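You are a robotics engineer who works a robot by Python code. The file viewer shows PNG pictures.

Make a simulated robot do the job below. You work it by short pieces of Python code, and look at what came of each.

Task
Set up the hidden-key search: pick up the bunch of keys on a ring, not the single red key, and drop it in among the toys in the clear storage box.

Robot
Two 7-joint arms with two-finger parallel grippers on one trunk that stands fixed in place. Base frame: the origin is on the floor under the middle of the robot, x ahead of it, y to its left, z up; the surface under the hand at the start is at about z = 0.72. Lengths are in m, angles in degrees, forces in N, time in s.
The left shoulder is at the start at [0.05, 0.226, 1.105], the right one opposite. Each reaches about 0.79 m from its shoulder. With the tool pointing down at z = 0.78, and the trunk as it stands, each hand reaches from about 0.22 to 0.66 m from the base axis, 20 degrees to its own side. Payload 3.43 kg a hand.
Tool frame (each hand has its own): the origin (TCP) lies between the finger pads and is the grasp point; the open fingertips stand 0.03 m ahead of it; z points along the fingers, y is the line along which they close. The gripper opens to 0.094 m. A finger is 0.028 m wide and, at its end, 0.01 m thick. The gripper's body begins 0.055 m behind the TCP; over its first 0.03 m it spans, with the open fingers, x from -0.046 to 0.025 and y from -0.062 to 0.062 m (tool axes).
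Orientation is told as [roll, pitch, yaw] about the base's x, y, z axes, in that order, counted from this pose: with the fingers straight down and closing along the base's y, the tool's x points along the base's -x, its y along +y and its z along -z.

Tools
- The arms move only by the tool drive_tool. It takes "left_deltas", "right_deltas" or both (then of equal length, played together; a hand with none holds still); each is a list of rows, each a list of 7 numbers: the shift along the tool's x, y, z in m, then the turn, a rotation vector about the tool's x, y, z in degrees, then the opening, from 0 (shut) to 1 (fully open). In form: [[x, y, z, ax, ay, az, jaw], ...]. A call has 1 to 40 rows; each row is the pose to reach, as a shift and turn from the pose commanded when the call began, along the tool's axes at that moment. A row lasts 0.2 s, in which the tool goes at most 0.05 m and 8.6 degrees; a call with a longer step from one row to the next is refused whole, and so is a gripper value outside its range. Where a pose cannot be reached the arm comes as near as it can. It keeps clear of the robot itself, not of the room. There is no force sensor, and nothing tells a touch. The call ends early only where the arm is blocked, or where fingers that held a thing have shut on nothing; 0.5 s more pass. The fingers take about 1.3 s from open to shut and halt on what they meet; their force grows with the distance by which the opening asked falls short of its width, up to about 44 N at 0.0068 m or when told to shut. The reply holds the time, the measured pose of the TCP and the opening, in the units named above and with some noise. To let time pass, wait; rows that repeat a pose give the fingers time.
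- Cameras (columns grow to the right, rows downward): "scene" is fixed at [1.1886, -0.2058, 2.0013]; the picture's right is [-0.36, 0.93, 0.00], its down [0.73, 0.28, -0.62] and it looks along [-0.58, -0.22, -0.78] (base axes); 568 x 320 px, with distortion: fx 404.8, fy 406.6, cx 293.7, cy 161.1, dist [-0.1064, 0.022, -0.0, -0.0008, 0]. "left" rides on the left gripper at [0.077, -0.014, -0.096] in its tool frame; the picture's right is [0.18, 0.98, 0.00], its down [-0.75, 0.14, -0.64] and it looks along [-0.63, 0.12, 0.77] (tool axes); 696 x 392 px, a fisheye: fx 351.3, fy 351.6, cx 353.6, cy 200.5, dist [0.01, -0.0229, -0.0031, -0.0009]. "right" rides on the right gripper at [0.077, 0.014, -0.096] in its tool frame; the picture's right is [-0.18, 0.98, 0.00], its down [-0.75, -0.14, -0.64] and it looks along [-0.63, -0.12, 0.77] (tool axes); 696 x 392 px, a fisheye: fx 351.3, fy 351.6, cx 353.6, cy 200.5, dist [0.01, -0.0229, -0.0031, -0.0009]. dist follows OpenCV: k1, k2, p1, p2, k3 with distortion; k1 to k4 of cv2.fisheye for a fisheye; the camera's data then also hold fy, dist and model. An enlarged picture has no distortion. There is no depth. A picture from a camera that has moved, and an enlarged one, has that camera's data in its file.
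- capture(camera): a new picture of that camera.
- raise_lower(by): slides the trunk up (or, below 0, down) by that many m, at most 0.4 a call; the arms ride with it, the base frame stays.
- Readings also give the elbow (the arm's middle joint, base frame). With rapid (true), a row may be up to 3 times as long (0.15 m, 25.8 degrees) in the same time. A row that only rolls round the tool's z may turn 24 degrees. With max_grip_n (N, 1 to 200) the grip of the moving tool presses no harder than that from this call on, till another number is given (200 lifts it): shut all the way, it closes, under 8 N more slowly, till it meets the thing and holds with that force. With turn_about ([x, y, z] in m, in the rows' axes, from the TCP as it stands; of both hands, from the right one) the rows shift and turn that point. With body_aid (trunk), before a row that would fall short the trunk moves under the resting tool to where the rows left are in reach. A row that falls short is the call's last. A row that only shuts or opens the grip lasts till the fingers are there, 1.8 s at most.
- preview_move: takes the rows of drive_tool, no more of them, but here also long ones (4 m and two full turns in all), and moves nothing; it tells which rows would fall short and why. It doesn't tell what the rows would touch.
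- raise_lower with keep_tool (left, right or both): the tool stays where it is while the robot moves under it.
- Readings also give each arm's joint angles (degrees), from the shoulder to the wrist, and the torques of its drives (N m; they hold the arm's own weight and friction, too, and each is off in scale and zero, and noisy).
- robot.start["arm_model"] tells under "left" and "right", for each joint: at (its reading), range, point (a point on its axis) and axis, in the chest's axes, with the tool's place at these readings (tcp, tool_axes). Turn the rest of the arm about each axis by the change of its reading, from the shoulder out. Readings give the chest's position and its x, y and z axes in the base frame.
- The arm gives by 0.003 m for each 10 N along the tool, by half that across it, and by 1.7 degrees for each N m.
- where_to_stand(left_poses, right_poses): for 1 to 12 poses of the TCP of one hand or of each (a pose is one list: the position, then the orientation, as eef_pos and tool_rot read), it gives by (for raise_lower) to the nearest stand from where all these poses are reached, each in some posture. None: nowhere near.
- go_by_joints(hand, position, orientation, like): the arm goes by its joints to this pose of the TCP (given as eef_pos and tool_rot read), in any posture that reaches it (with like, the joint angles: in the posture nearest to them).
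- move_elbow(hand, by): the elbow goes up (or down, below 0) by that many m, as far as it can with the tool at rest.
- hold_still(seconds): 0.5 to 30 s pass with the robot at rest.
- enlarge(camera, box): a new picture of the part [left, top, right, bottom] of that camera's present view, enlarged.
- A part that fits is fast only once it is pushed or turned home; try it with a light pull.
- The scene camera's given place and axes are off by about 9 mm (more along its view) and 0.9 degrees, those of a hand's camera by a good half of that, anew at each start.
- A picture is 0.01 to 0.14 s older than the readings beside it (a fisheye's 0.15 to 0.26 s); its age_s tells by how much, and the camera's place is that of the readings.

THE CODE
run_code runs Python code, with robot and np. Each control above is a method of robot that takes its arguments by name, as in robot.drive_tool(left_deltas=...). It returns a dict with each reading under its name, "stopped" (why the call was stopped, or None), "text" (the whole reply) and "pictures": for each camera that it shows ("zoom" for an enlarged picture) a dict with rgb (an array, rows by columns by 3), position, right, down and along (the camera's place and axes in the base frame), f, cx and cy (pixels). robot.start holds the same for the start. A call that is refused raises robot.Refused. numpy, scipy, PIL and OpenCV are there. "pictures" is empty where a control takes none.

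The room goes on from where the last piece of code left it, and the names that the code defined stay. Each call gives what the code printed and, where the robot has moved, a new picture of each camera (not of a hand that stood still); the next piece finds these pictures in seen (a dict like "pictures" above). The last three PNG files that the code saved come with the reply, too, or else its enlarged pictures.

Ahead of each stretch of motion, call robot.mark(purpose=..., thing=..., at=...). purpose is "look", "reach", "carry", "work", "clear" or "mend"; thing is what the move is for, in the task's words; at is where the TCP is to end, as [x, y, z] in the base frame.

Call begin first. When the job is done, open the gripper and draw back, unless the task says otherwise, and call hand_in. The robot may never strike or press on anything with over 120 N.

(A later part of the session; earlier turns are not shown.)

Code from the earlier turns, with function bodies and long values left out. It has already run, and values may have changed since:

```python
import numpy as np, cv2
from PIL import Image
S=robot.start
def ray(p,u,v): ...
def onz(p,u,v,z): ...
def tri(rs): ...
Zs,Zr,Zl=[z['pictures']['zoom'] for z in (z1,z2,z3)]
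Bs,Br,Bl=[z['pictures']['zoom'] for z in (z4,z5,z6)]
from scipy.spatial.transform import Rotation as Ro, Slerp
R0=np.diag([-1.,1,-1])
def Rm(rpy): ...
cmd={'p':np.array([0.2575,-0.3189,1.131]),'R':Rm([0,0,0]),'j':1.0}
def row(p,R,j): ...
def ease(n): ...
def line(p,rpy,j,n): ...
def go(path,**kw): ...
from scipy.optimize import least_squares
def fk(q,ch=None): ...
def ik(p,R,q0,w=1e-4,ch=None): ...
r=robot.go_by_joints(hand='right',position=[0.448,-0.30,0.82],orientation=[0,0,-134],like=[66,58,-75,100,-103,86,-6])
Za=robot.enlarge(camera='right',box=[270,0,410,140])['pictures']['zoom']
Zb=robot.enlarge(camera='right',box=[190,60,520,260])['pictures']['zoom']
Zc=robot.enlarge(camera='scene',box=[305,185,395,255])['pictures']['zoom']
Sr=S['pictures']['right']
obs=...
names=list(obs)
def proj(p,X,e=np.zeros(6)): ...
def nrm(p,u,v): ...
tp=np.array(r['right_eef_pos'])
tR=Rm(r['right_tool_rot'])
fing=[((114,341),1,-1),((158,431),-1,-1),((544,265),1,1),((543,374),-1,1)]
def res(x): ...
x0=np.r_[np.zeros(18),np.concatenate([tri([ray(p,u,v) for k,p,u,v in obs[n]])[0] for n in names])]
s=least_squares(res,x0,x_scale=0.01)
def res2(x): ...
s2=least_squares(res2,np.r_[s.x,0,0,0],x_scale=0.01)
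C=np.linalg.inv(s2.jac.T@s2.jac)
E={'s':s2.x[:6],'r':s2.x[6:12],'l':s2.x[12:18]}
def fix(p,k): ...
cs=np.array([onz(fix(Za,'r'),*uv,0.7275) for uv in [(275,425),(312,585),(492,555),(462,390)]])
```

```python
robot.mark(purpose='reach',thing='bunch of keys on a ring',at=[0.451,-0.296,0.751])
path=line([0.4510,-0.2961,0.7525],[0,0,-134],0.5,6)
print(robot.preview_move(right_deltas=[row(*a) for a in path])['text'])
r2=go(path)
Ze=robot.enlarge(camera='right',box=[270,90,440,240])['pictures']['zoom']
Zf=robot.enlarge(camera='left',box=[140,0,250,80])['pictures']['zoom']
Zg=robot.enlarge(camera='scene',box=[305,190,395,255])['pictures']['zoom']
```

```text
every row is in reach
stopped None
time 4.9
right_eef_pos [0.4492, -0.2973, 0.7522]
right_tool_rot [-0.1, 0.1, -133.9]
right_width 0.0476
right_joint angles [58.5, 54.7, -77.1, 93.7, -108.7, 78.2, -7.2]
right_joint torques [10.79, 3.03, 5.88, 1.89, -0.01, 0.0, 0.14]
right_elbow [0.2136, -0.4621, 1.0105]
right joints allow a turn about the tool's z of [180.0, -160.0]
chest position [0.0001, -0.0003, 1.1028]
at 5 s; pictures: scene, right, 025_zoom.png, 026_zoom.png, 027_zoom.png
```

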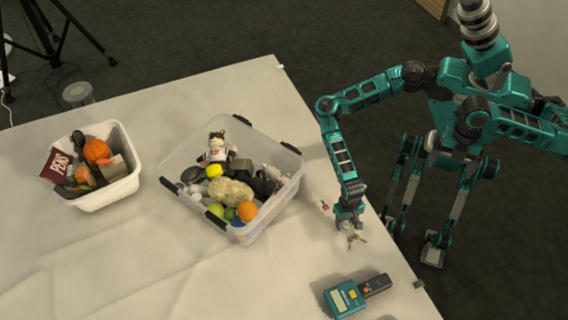

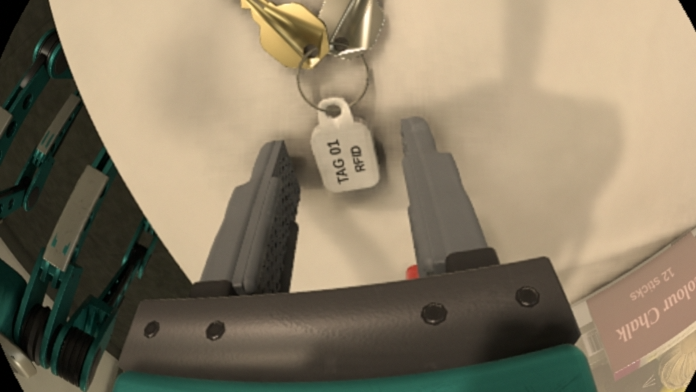

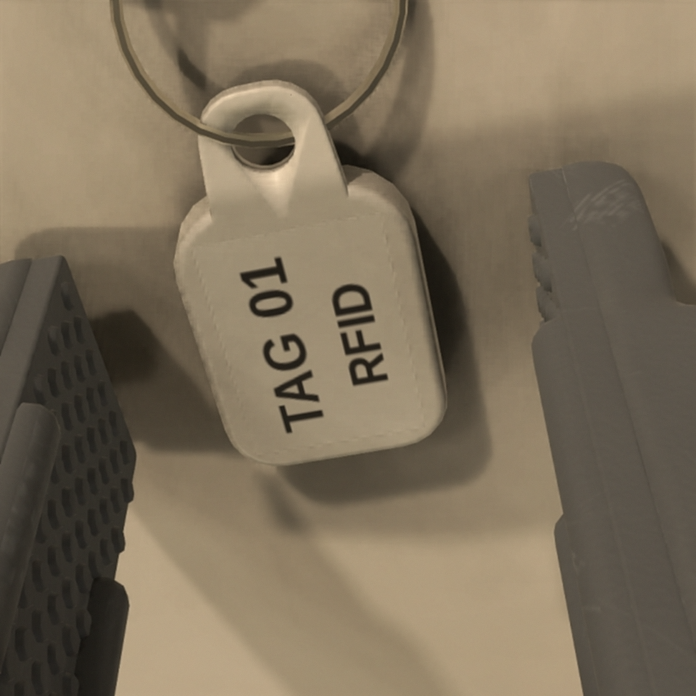

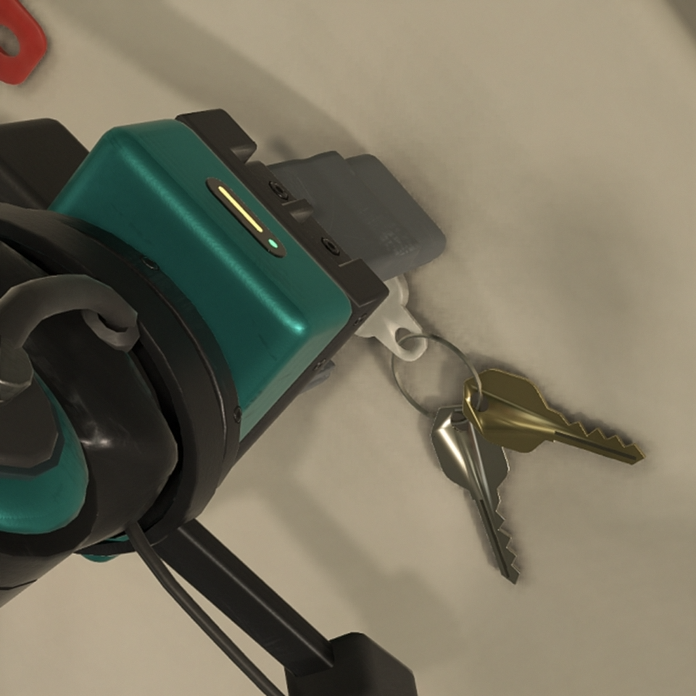

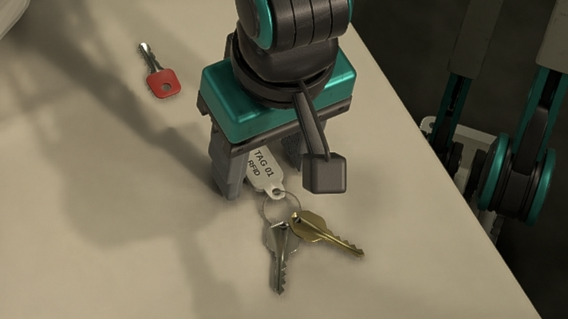

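```python
obs['hole'].append(('r',Ze,264,141));obs['T'].append(('r',Ze,300,416));obs['1'].append(('r',Ze,261,272));obs['D'].append(('r',Ze,352,299))
s3=least_squares(res2,s2.x,x_scale=0.01);print(s3.cost,s3.x[-3:]);print(s3.x[:18].reshape(3,6))
C=np.linalg.inv(s3.jac.T@s3.jac)
for i,n in enumerate(names): print(n,s3.x[18+3*i:21+3*i],np.sqrt(np.diag(C))[18+3*i:21+3*i])
E={'s':s3.x[:6],'r':s3.x[6:12],'l':s3.x[12:18]}
for n in ('hole','T','1','D'):
    print(n,tri([ray(fix(p,k),u,v) for k,p,u,v in obs[n][-2:]]))
tp2=np.array(r2['right_eef_pos']);tR2=Rm(r2['right_tool_rot'])
zt=s3.x[18+3*names.index('D')+2]
for uv in [(176,262),(228,437),(446,395),(411,210),(340,459),(63,257),(531,173)]:
    print(tR2.T@(onz(fix(Ze,'r'),*uv,zt)-tp2))
```

```text
13.710262058845862 [-0.0002  0.0012 -0.    ]
[[-0.0008  0.0009  0.0001  0.0051  0.0036  0.0011]
 [ 0.0033 -0.0019 -0.0018 -0.0062  0.0015 -0.007 ]
 [ 0.0022  0.0005  0.0007  0.0013 -0.0022 -0.0053]]
gold [ 0.4896 -0.2074  0.7183] [0.0011 0.0008 0.0026]
silver [ 0.5409 -0.2544  0.7189] [0.0013 0.0009 0.0026]
hole [ 0.4664 -0.2803  0.7228] [0.0006 0.0005 0.0015]
T [ 0.4407 -0.302   0.7231] [0.0006 0.0005 0.0014]
1 [ 0.4543 -0.2879  0.7238] [0.0006 0.0005 0.0014]
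D [ 0.4568 -0.2978  0.7232] [0.0006 0.0005 0.0015]
rtip [ 0.3771 -0.4138  0.7183] [0.001  0.0011 0.0021]
rhole [ 0.4069 -0.3845  0.7172] [0.0009 0.001  0.0022]
hole (array([ 0.466 , -0.2804,  0.7219]), [0.0003021612201819102, 0.00030216122018175847])
T (array([ 0.4403, -0.302 ,  0.7225]), [0.0004151489556224239, 0.00041514895562236016])
1 (array([ 0.4541, -0.2879,  0.7234]), [0.00030526739339952234, 0.0003052673933995749])
D (array([ 0.4564, -0.2981,  0.7223]), [0.000293465046062613, 0.00029346504606248626])
[ 0.0128 -0.0111  0.029 ]
[-0.0106 -0.0113  0.029 ]
[-0.0094  0.0142  0.029 ]
[0.0141 0.014  0.029 ]
[-0.0162  0.0008  0.029 ]
[ 0.0156 -0.0226  0.0291]
[0.0159 0.0264 0.029 ]
at 5 s; pictures: none, as the robot has not moved
```

```python
pg=cmd['p']+cmd['R']@np.array([0.002,0.0012,0.0058])
robot.mark(purpose='reach',thing='bunch of keys on a ring',at=[float(a) for a in pg])
path=[(cmd['p']+(pg-cmd['p'])*0.65,cmd['R'],0.45),(pg,cmd['R'],0.39),(pg,cmd['R'],0.0)]
r3=go(path,max_grip_n=22)
Zh=robot.enlarge(camera='right',box=[270,90,440,240])['pictures']['zoom']
Zi=robot.enlarge(camera='scene',box=[305,190,395,255])['pictures']['zoom']
Zj=robot.enlarge(camera='scene',box=[175,135,305,235])['pictures']['zoom']
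```

```text
stopped None
time 6.5
right_eef_pos [0.4532, -0.2963, 0.7498]
right_tool_rot [0.0, 0.1, -134.0]
right_width 0.0252
right_joint angles [58.5, 54.0, -77.1, 92.6, -108.9, 78.0, -7.5]
right_joint torques [8.18, 2.08, 3.83, 0.93, -0.15, -0.27, 0.12]
right_elbow [0.2155, -0.4591, 1.0089]
right joints allow a turn about the tool's z of [180.0, -160.0]
chest position [-0.0015, -0.0002, 1.1054]
at 7 s; pictures: scene, right, 030_zoom.png, 031_zoom.png, 032_zoom.png
```

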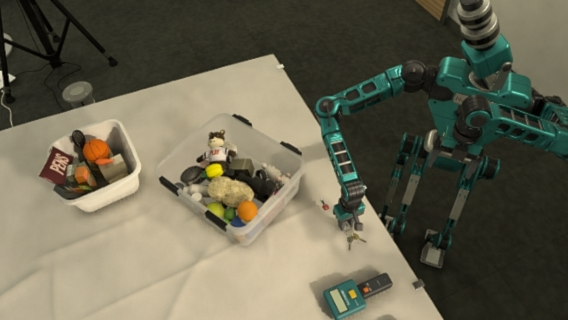

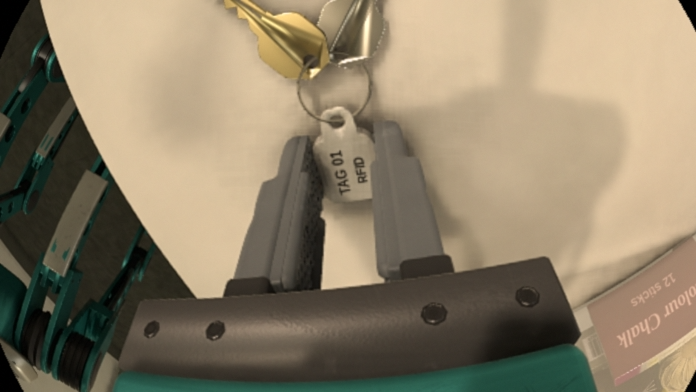

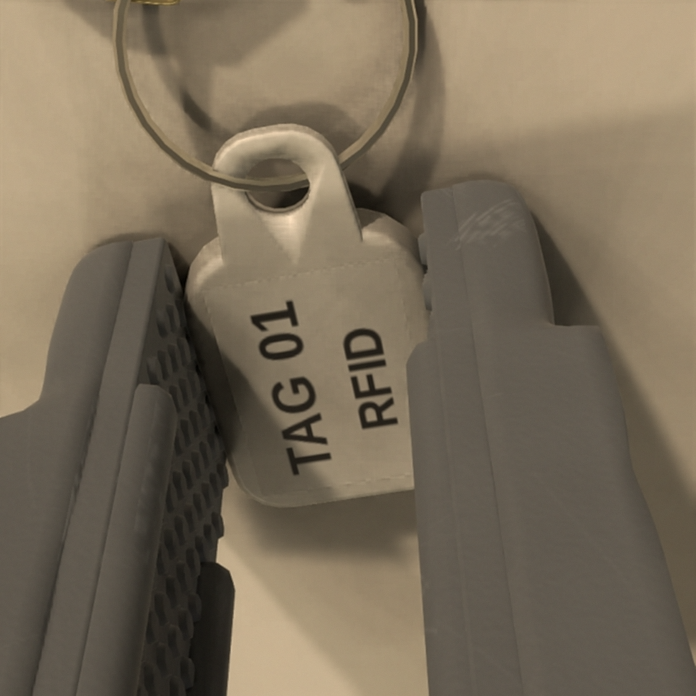

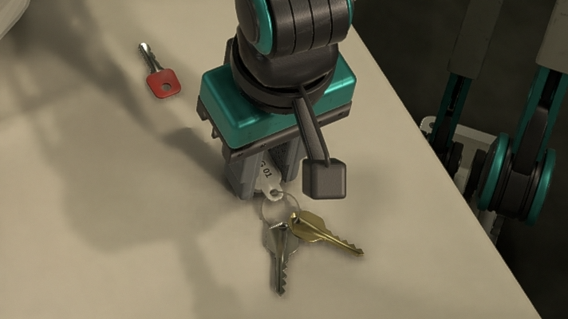

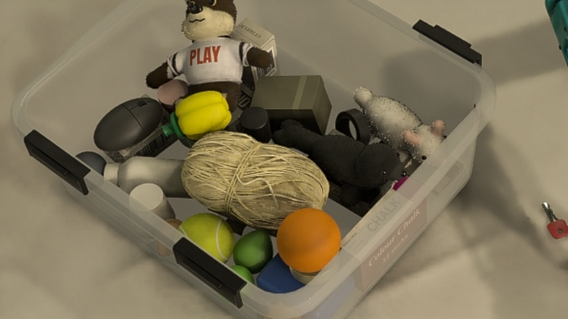

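```python
for z in (0.78,0.80,0.82): print(z,[onz(fix(Zj,'s'),*uv,z) for uv in [(340,160),(290,135),(290,95),(250,178),(380,110)]])
robot.mark(purpose='carry',thing='bunch of keys on a ring',at=[0.42,-0.67,0.92])
path=line([0.451,-0.300,0.86],[0,0,-134],0.0,7)
r4=go(path)
Zk=robot.enlarge(camera='right',box=[230,20,450,240])['pictures']['zoom']
Zm=robot.enlarge(camera='scene',box=[300,175,400,255])['pictures']['zoom']
Zn=robot.enlarge(camera='left',box=[70,0,250,110])['pictures']['zoom']
```

```text
0.78 [array([ 0.4456, -0.6433,  0.78  ]), array([ 0.4342, -0.7129,  0.78  ]), array([ 0.3805, -0.7389,  0.78  ]), array([ 0.5057, -0.729 ,  0.78  ]), array([ 0.3622, -0.6289,  0.78  ])]
0.8 [array([ 0.4578, -0.6361,  0.8   ]), array([ 0.4466, -0.7046,  0.8   ]), array([ 0.3937, -0.7302,  0.8   ]), array([ 0.5169, -0.7205,  0.8   ]), array([ 0.3757, -0.622 ,  0.8   ])]
0.82 [array([ 0.4699, -0.6289,  0.82  ]), array([ 0.4589, -0.6963,  0.82  ]), array([ 0.407 , -0.7215,  0.82  ]), array([ 0.5281, -0.7119,  0.82  ]), array([ 0.3893, -0.615 ,  0.82  ])]
stopped None
time 8.2
right_eef_pos [0.4513, -0.3003, 0.8603]
right_tool_rot [0.0, 0.1, -133.9]
right_width 0.0248
right_joint angles [67.8, 58.6, -71.3, 100.8, -101.2, 91.6, -5.9]
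right_joint torques [11.0, 1.7, 6.29, 1.1, 0.1, 0.1, 0.13]
right_elbow [0.2144, -0.4748, 1.0477]
right joints allow a turn about the tool's z of [180.0, -160.0]
chest position [-0.0001, -0.0005, 1.1046]
at 8 s; pictures: scene, right, 035_zoom.png, 036_zoom.png, 037_zoom.png
```

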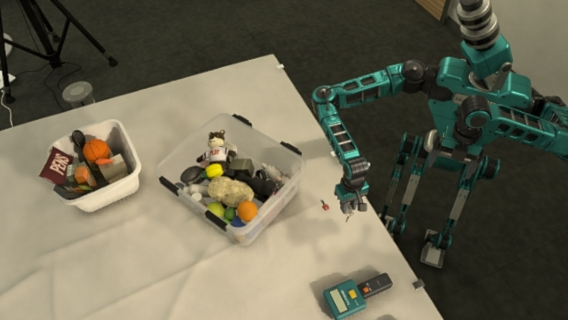

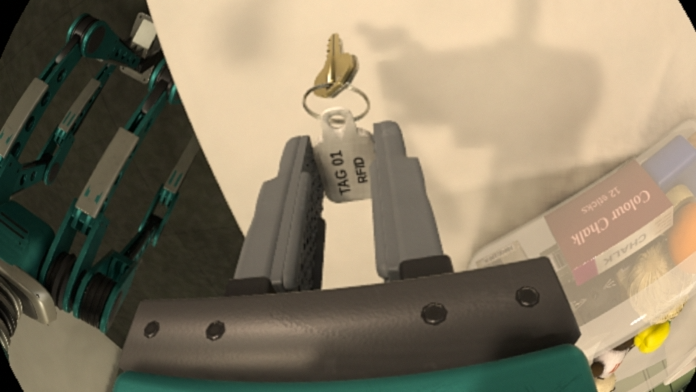

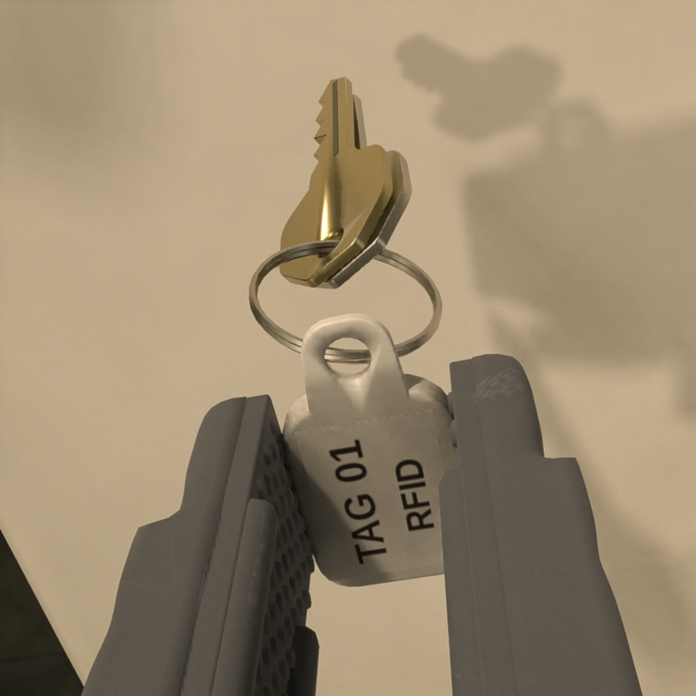

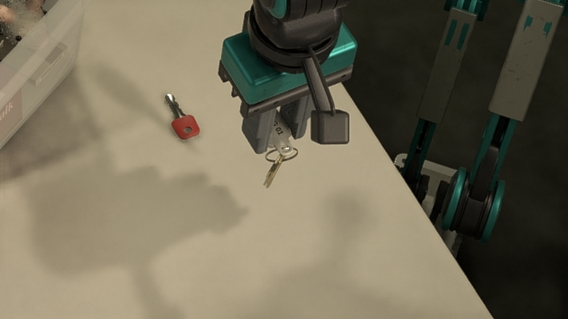

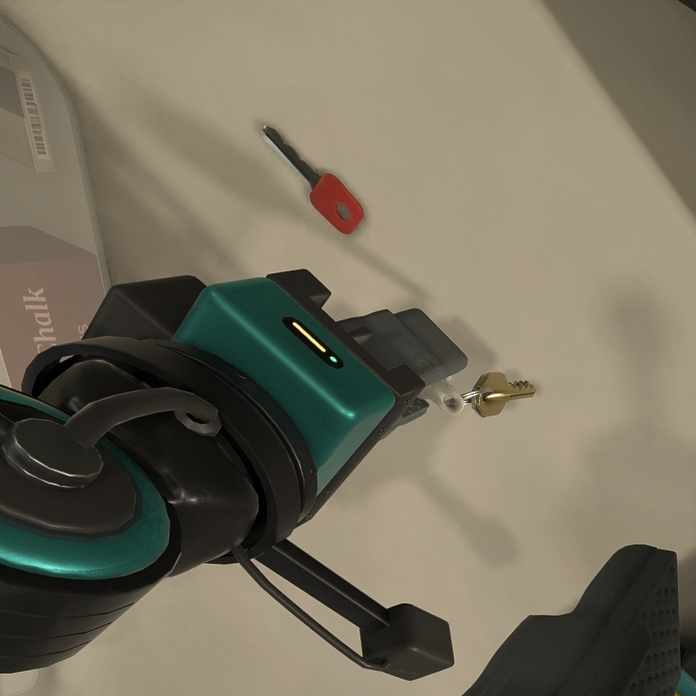

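```python
tip=tri([ray(fix(Zk,'r'),341,78),ray(fix(Zm,'s'),266,187),ray(fix(Zn,'l'),536,390)]);print('key tip',tip)
from scipy.interpolate import BSpline
def curve(ctrl,n):
    c=np.array(ctrl,float);k=min(3,len(c)-1);t=np.r_[[0]*k,np.linspace(0,1,len(c)-k+1),[1]*k]
    P=BSpline(t,c,k)(np.linspace(0,1,400));L=np.r_[0,np.cumsum(np.linalg.norm(np.diff(P,axis=0),axis=1))]
    return np.array([np.interp(ease(n)*L[-1],L,P[:,i]) for i in range(3)]).T
P=curve([cmd['p'],[0.447,-0.31,0.97],[0.432,-0.40,1.05],[0.418,-0.57,1.05],[0.42,-0.66,1.02],[0.424,-0.68,0.965]],20)
print(P)
path=[(p,cmd['R'],0.0) for p in P]
pv=robot.preview_move(right_deltas=[row(*a) for a in path])['text'];print(pv)
if 'every row' in pv and 0.86-tip[0][2]<0.125:
    robot.mark(purpose='carry',thing='bunch of keys on a ring',at=[0.424,-0.68,0.92])
    r5=go(path)
    Zo=robot.enlarge(camera='right',box=[180,0,520,240])['pictures']['zoom']
    Zp=robot.enlarge(camera='scene',box=[175,120,305,235])['pictures']['zoom']
    Zq=robot.enlarge(camera='left',box=[0,0,90,140])['pictures']['zoom']
```

```text
key tip (array([ 0.4734, -0.2794,  0.7606]), [0.008809725632314434, 0.016930002772429748, 0.00859038564029405])
[[ 0.4509 -0.3003  0.8632]
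 [ 0.4505 -0.3013  0.8727]
 [ 0.4498 -0.3036  0.8882]
 [ 0.4487 -0.3077  0.9092]
 [ 0.4471 -0.3152  0.9347]
 [ 0.4447 -0.3277  0.9631]
 [ 0.4413 -0.3478  0.9914]
 [ 0.4372 -0.3766  1.0154]
 [ 0.4327 -0.4123  1.0324]
 [ 0.4285 -0.4516  1.0427]
 [ 0.425  -0.492   1.0469]
 [ 0.4223 -0.5318  1.0461]
 [ 0.4207 -0.5693  1.0417]
 [ 0.42   -0.6034  1.0342]
 [ 0.4202 -0.6322  1.0224]
 [ 0.4211 -0.6536  1.0067]
 [ 0.4222 -0.6673  0.9903]
 [ 0.4231 -0.6751  0.9768]
 [ 0.4238 -0.6789  0.968 ]
 [ 0.424  -0.68    0.965 ]]
every row is in reach
stopped None
time 12.7
right_eef_pos [0.4234, -0.6793, 0.9645]
right_tool_rot [0.0, 0.1, -133.9]
right_width 0.0248
right_joint angles [90.3, 63.1, -69.4, 27.4, -108.6, 99.5, -83.4]
right_joint torques [9.63, -0.2, 2.89, 1.78, 0.12, -0.01, 0.08]
right_elbow [0.2046, -0.4886, 1.1123]
right joints allow a turn about the tool's z of [250.0, -90.0]
chest position [-0.0001, -0.0005, 1.1047]
at 13 s; pictures: scene, right, 041_zoom.png, 042_zoom.png, 043_zoom.png
```

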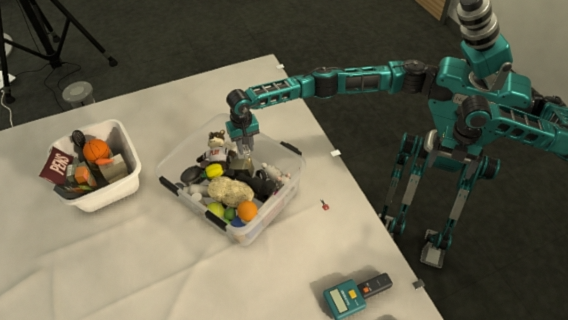

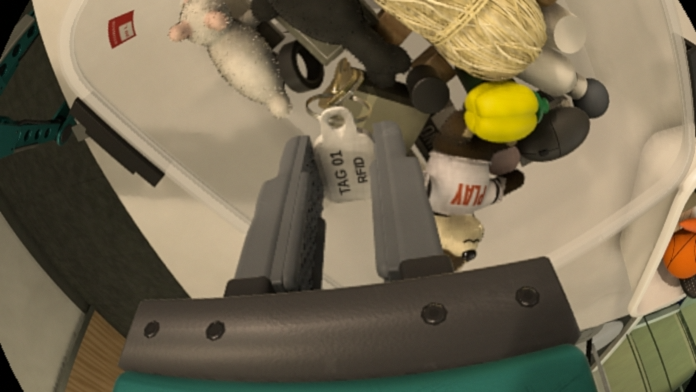

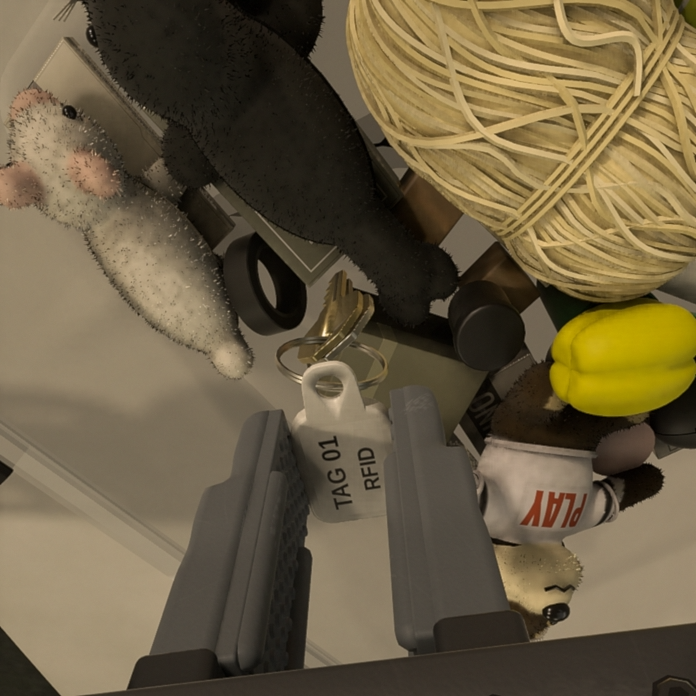

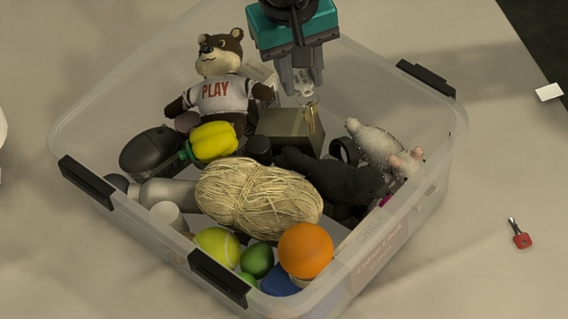

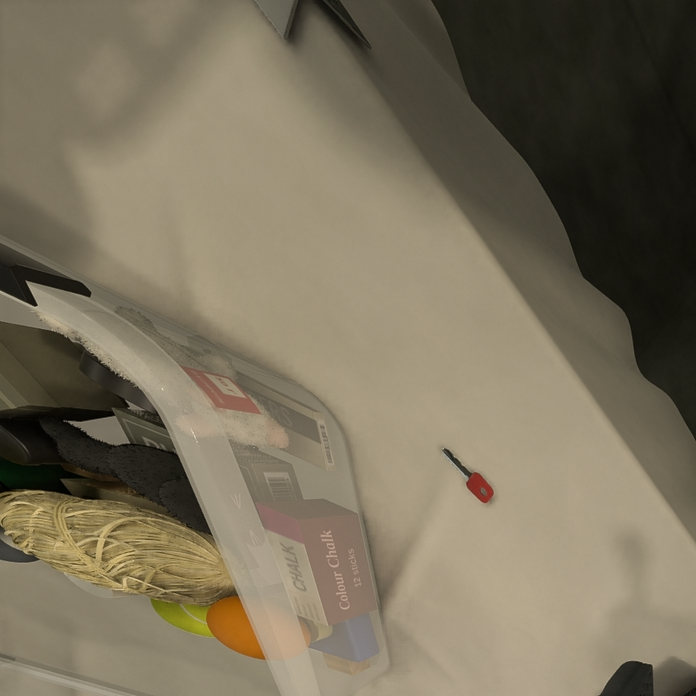

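```python
Fo,Fp,Fj=fix(Zo,'r'),fix(Zp,'s'),fix(Zj,'s')
for n,q in {'cyl top':[(Fo,490,337),(Fj,254,116)],'tail':[(Fo,232,358),(Fj,362,95)],'tyre':[(Fo,264,283),(Fj,352,125)],'sealtail':[(Fo,415,290),(Fj,288,132)],'sealbody':[(Fo,270,130),(Fj,345,160)],'pepper':[(Fo,625,358),(Fj,203,113)],'boxcorner':[(Fo,489,372),(Fj,252,108)],'ear':[(Fo,95,175),(Fj,412,138)]}.items():
    print(n,tri([ray(*a) for a in q]))
for z in (0.73,0.76,0.78): print(z,onz(Fo,335,285,z),onz(Fo,310,283,z),onz(Fo,375,322,z))
for z in (0.78,0.80):print([onz(Fj,*uv,z) for uv in [(252,108),(314,110),(321,75),(257,77)]])
# top view
def topview(p,z):
    xs=np.linspace(0.30,0.58,700);ys=np.linspace(-0.54,-0.82,700)
    X,Y=np.meshgrid(xs,ys);W=np.stack([X,Y,np.full_like(X,z)],-1)-p['position']
    c=W@np.array([p['right'],p['down'],p['along']]).T
    im=cv2.remap(p['rgb'],(c[...,0]/c[...,2]*p['f']+p['cx']).astype('f4'),(c[...,1]/c[...,2]*p['f']+p['cy']).astype('f4'),cv2.INTER_LINEAR)
    im=(255*(im/255.)**0.6).astype('u1')
    for x in np.arange(0.32,0.58,0.04):
        for y in np.arange(-0.56,-0.82,-0.04):
            u,v=int((x-.3)*2500),int((-.54-y)*2500);cv2.circle(im,(u,v),2,(255,0,0),-1);cv2.putText(im,f'{x:.2f},{y:.2f}',(u+3,v-3),0,0.33,(0,0,255))
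    return im
Image.fromarray(topview(Fo,0.78)).save('top.png')
```

```text
cyl top (array([ 0.4428, -0.7473,  0.808 ]), [0.004508251069135052, 0.004508251069135071])
tail (array([ 0.3609, -0.652 ,  0.7966]), [0.00022799818268933491, 0.00022799818268921175])
tyre (array([ 0.3976, -0.6485,  0.7855]), [0.0006407054755618351, 0.0006407054755620092])
sealtail (array([ 0.4369, -0.7093,  0.7906]), [0.0032561870517786025, 0.003256187051778722])
sealbody (array([ 0.4567, -0.6253,  0.8069]), [0.004404973843233662, 0.004404973843233637])
pepper (array([ 0.4713, -0.7968,  0.8227]), [0.00495474248725572, 0.004954742487255918])
boxcorner (array([ 0.4276, -0.7609,  0.7992]), [0.002630133494649269, 0.0026301334946493846])
ear (array([ 0.3993, -0.572 ,  0.7988]), [0.0004222796202808083, 0.00042227962028086336])
0.73 [ 0.3998 -0.684   0.73  ] [ 0.3927 -0.672   0.73  ] [ 0.3957 -0.7147  0.73  ]
0.76 [ 0.4082 -0.6795  0.76  ] [ 0.4017 -0.6685  0.76  ] [ 0.4045 -0.7074  0.76  ]
0.78 [ 0.4137 -0.6764  0.78  ] [ 0.4077 -0.6662  0.78  ] [ 0.4103 -0.7025  0.78  ]
[array([ 0.4146, -0.7727,  0.78  ]), array([ 0.3906, -0.7023,  0.78  ]), array([ 0.339 , -0.7172,  0.78  ]), array([ 0.37  , -0.7885,  0.78  ])]
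[array([ 0.4273, -0.7634,  0.8   ]), array([ 0.4037, -0.6942,  0.8   ]), array([ 0.3529, -0.7088,  0.8   ]), array([ 0.3834, -0.779 ,  0.8   ])]
at 13 s; pictures: top.png
```

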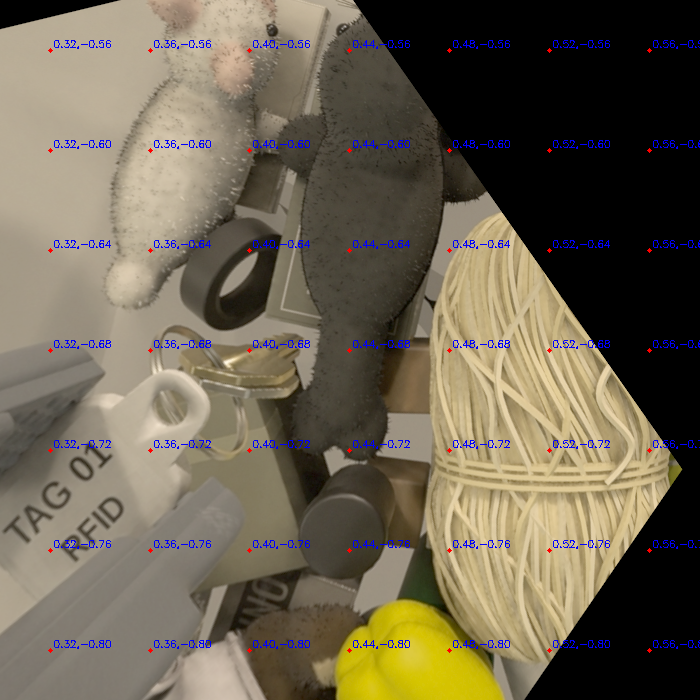

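```python
rad=np.array([0.64,-0.77,0]);ax=np.cross([0,0,-1.],rad);ax/=np.linalg.norm(ax)
Rd=Ro.from_rotvec(ax*np.radians(9)).as_matrix()@cmd['R'];print(Rd[:,2])
rpy=Ro.from_matrix(Rd@R0).as_euler('xyz',degrees=True)
pd=[0.447,-0.697,0.89]
path=line(pd,rpy,0.0,7)
pv=robot.preview_move(right_deltas=[row(*a) for a in path])['text'];print(pv)
if 'every row' in pv:
    robot.mark(purpose='carry',thing='bunch of keys on a ring',at=pd)
    r6=go(path)
    Zr1=robot.enlarge(camera='right',box=[180,0,520,240])['pictures']['zoom']
    if r6['stopped'] is None:
        robot.mark(purpose='clear',thing='bunch of keys on a ring',at=pd)
        r7=go([(cmd['p'],cmd['R'],0.6)])
        Zr2=robot.enlarge(camera='right',box=[180,0,520,240])['pictures']['zoom']
        Zr3=robot.enlarge(camera='scene',box=[195,135,295,215])['pictures']['zoom']
```

```text
[ 0.1    -0.1203 -0.9877]
every row is in reach
stopped None
time 14.6
right_eef_pos [0.446, -0.697, 0.8903]
right_tool_rot [8.9, -0.8, -133.9]
right_width 0.0248
right_joint angles [77.4, 64.0, -67.9, 30.0, -104.1, 81.9, -81.0]
right_joint torques [9.84, 2.64, 3.19, 0.98, 0.05, -0.16, 0.08]
right_elbow [0.1993, -0.4874, 1.0801]
right joints allow a turn about the tool's z of [250.0, -90.0]
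chest position [-0.0001, -0.0005, 1.1047]
stopped None
time 15.4
right_eef_pos [0.4459, -0.6971, 0.89]
right_tool_rot [8.8, -0.8, -133.9]
right_width 0.0563
right_joint angles [77.4, 63.9, -67.9, 29.9, -104.1, 81.9, -81.1]
right_joint torques [10.14, 2.6, 3.11, 1.32, 0.04, -0.08, 0.11]
right_elbow [0.1993, -0.4874, 1.0801]
right joints allow a turn about the tool's z of [250.0, -90.0]
chest position [-0.0001, -0.0005, 1.1047]
at 16 s; pictures: scene, right, 047_zoom.png, 049_zoom.png, 050_zoom.png
```

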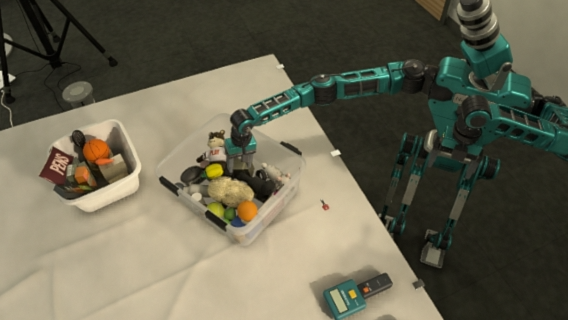

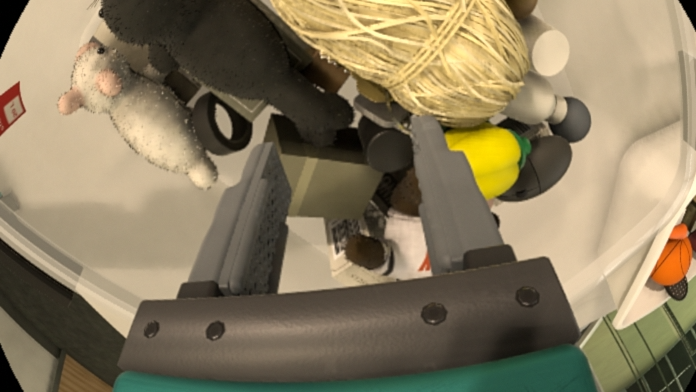

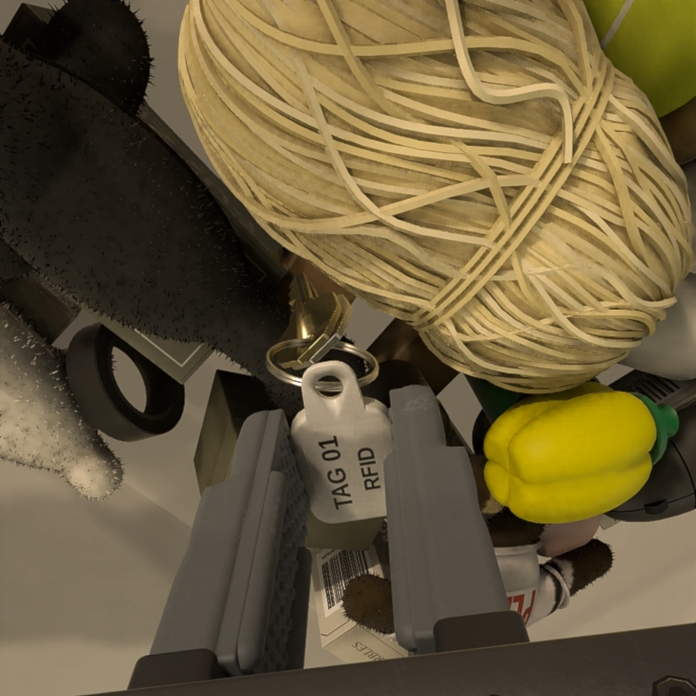

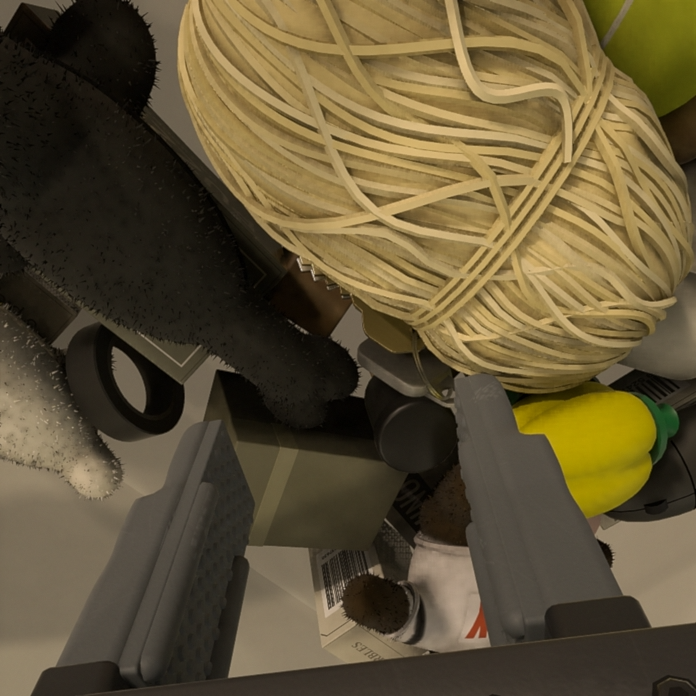

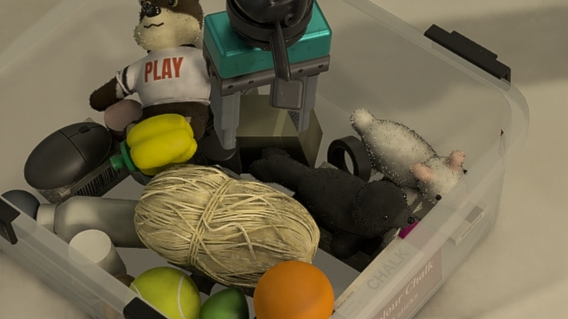

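```python
pe=[0.385,-0.59,1.06]
P=curve([cmd['p'],[0.437,-0.685,0.96],[0.42,-0.65,1.03],pe],9)
L=line(pe,[0,0,-134],1.0,9)
path=[(p,l[1],l[2]) for p,l in zip(P,L)]
pv=robot.preview_move(right_deltas=[row(*a) for a in path])['text'];print(pv)
if 'every row' in pv:
    robot.mark(purpose='clear',thing='bunch of keys on a ring',at=pe)
    r8=go(path)
    a=robot.enlarge(camera='scene',box=[145,100,315,255])['pictures']['zoom']
    b=robot.enlarge(camera='right',box=[400,0,620,150])['pictures']['zoom']
    c=robot.enlarge(camera='left',box=[0,30,50,100])['pictures']['zoom']
    Image.fromarray(np.vstack([Bs['rgb'],a['rgb']])).save('cmp.png')
    g=lambda im:(255*(im/255.)**0.65).astype('u1')
    Image.fromarray(g(b['rgb'])).save('b.png');Image.fromarray(g(c['rgb'])).save('c.png')
```

```text
every row is in reach
stopped None
time 17.6
right_eef_pos [0.3843, -0.5904, 1.0614]
right_tool_rot [0.1, 0.4, -134.0]
right_width 0.0925
right_joint angles [104.4, 78.6, -78.0, 68.7, -97.0, 115.1, -57.1]
right_joint torques [7.02, -3.77, 5.17, 0.7, 0.17, 0.08, 0.05]
right_elbow [0.1271, -0.5187, 1.1324]
right joints allow a turn about the tool's z of [220.0, -110.0]
chest position [-0.0001, -0.0005, 1.1046]
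at 18 s; pictures: scene, right, cmp.png, b.png, c.png
```

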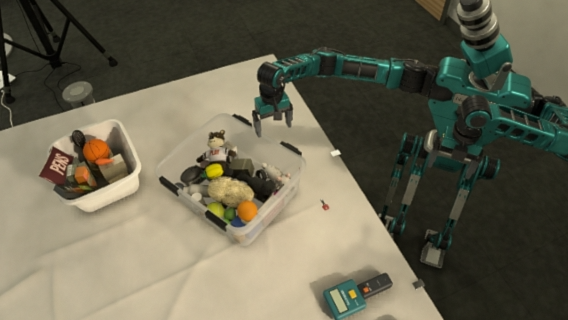

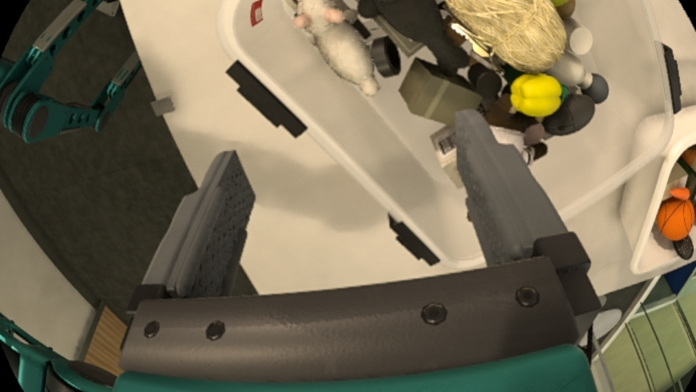

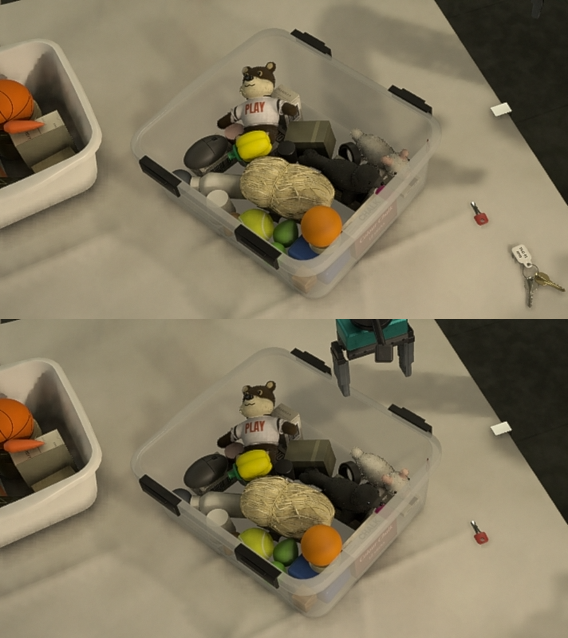

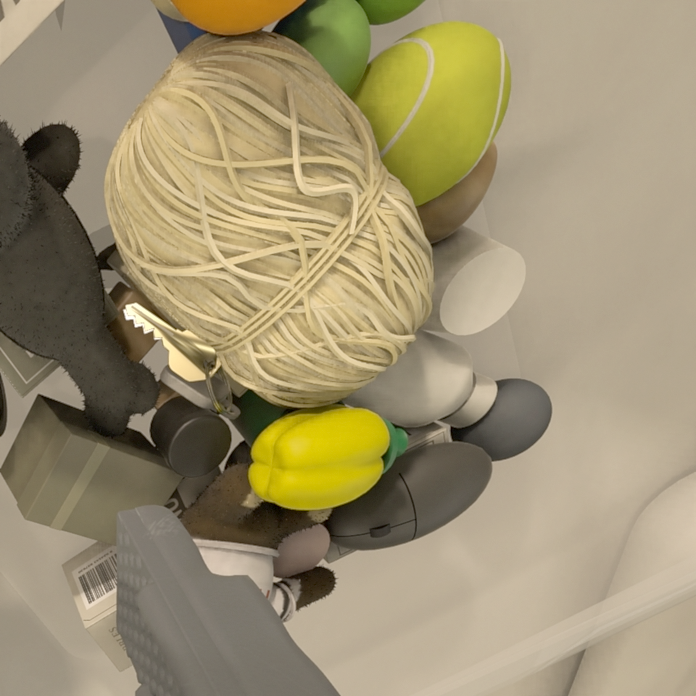

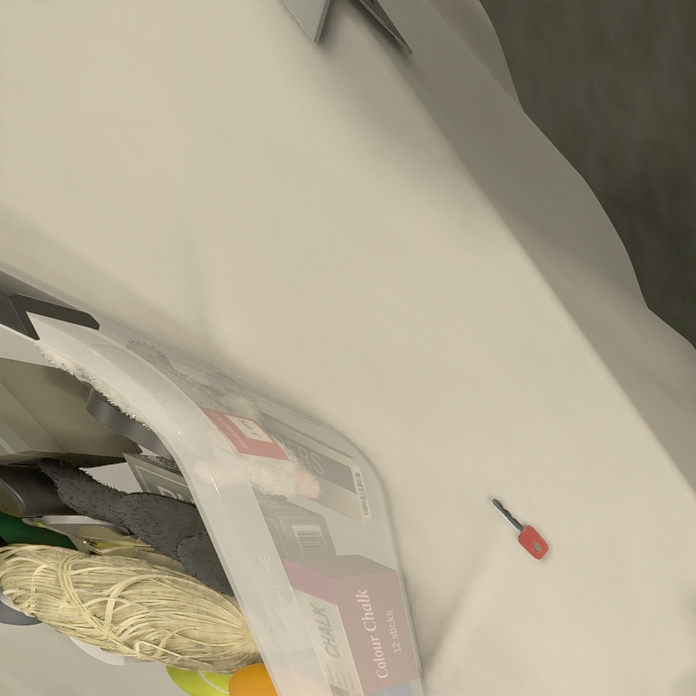

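Request:
hand_in()

```text
Handed in.
```

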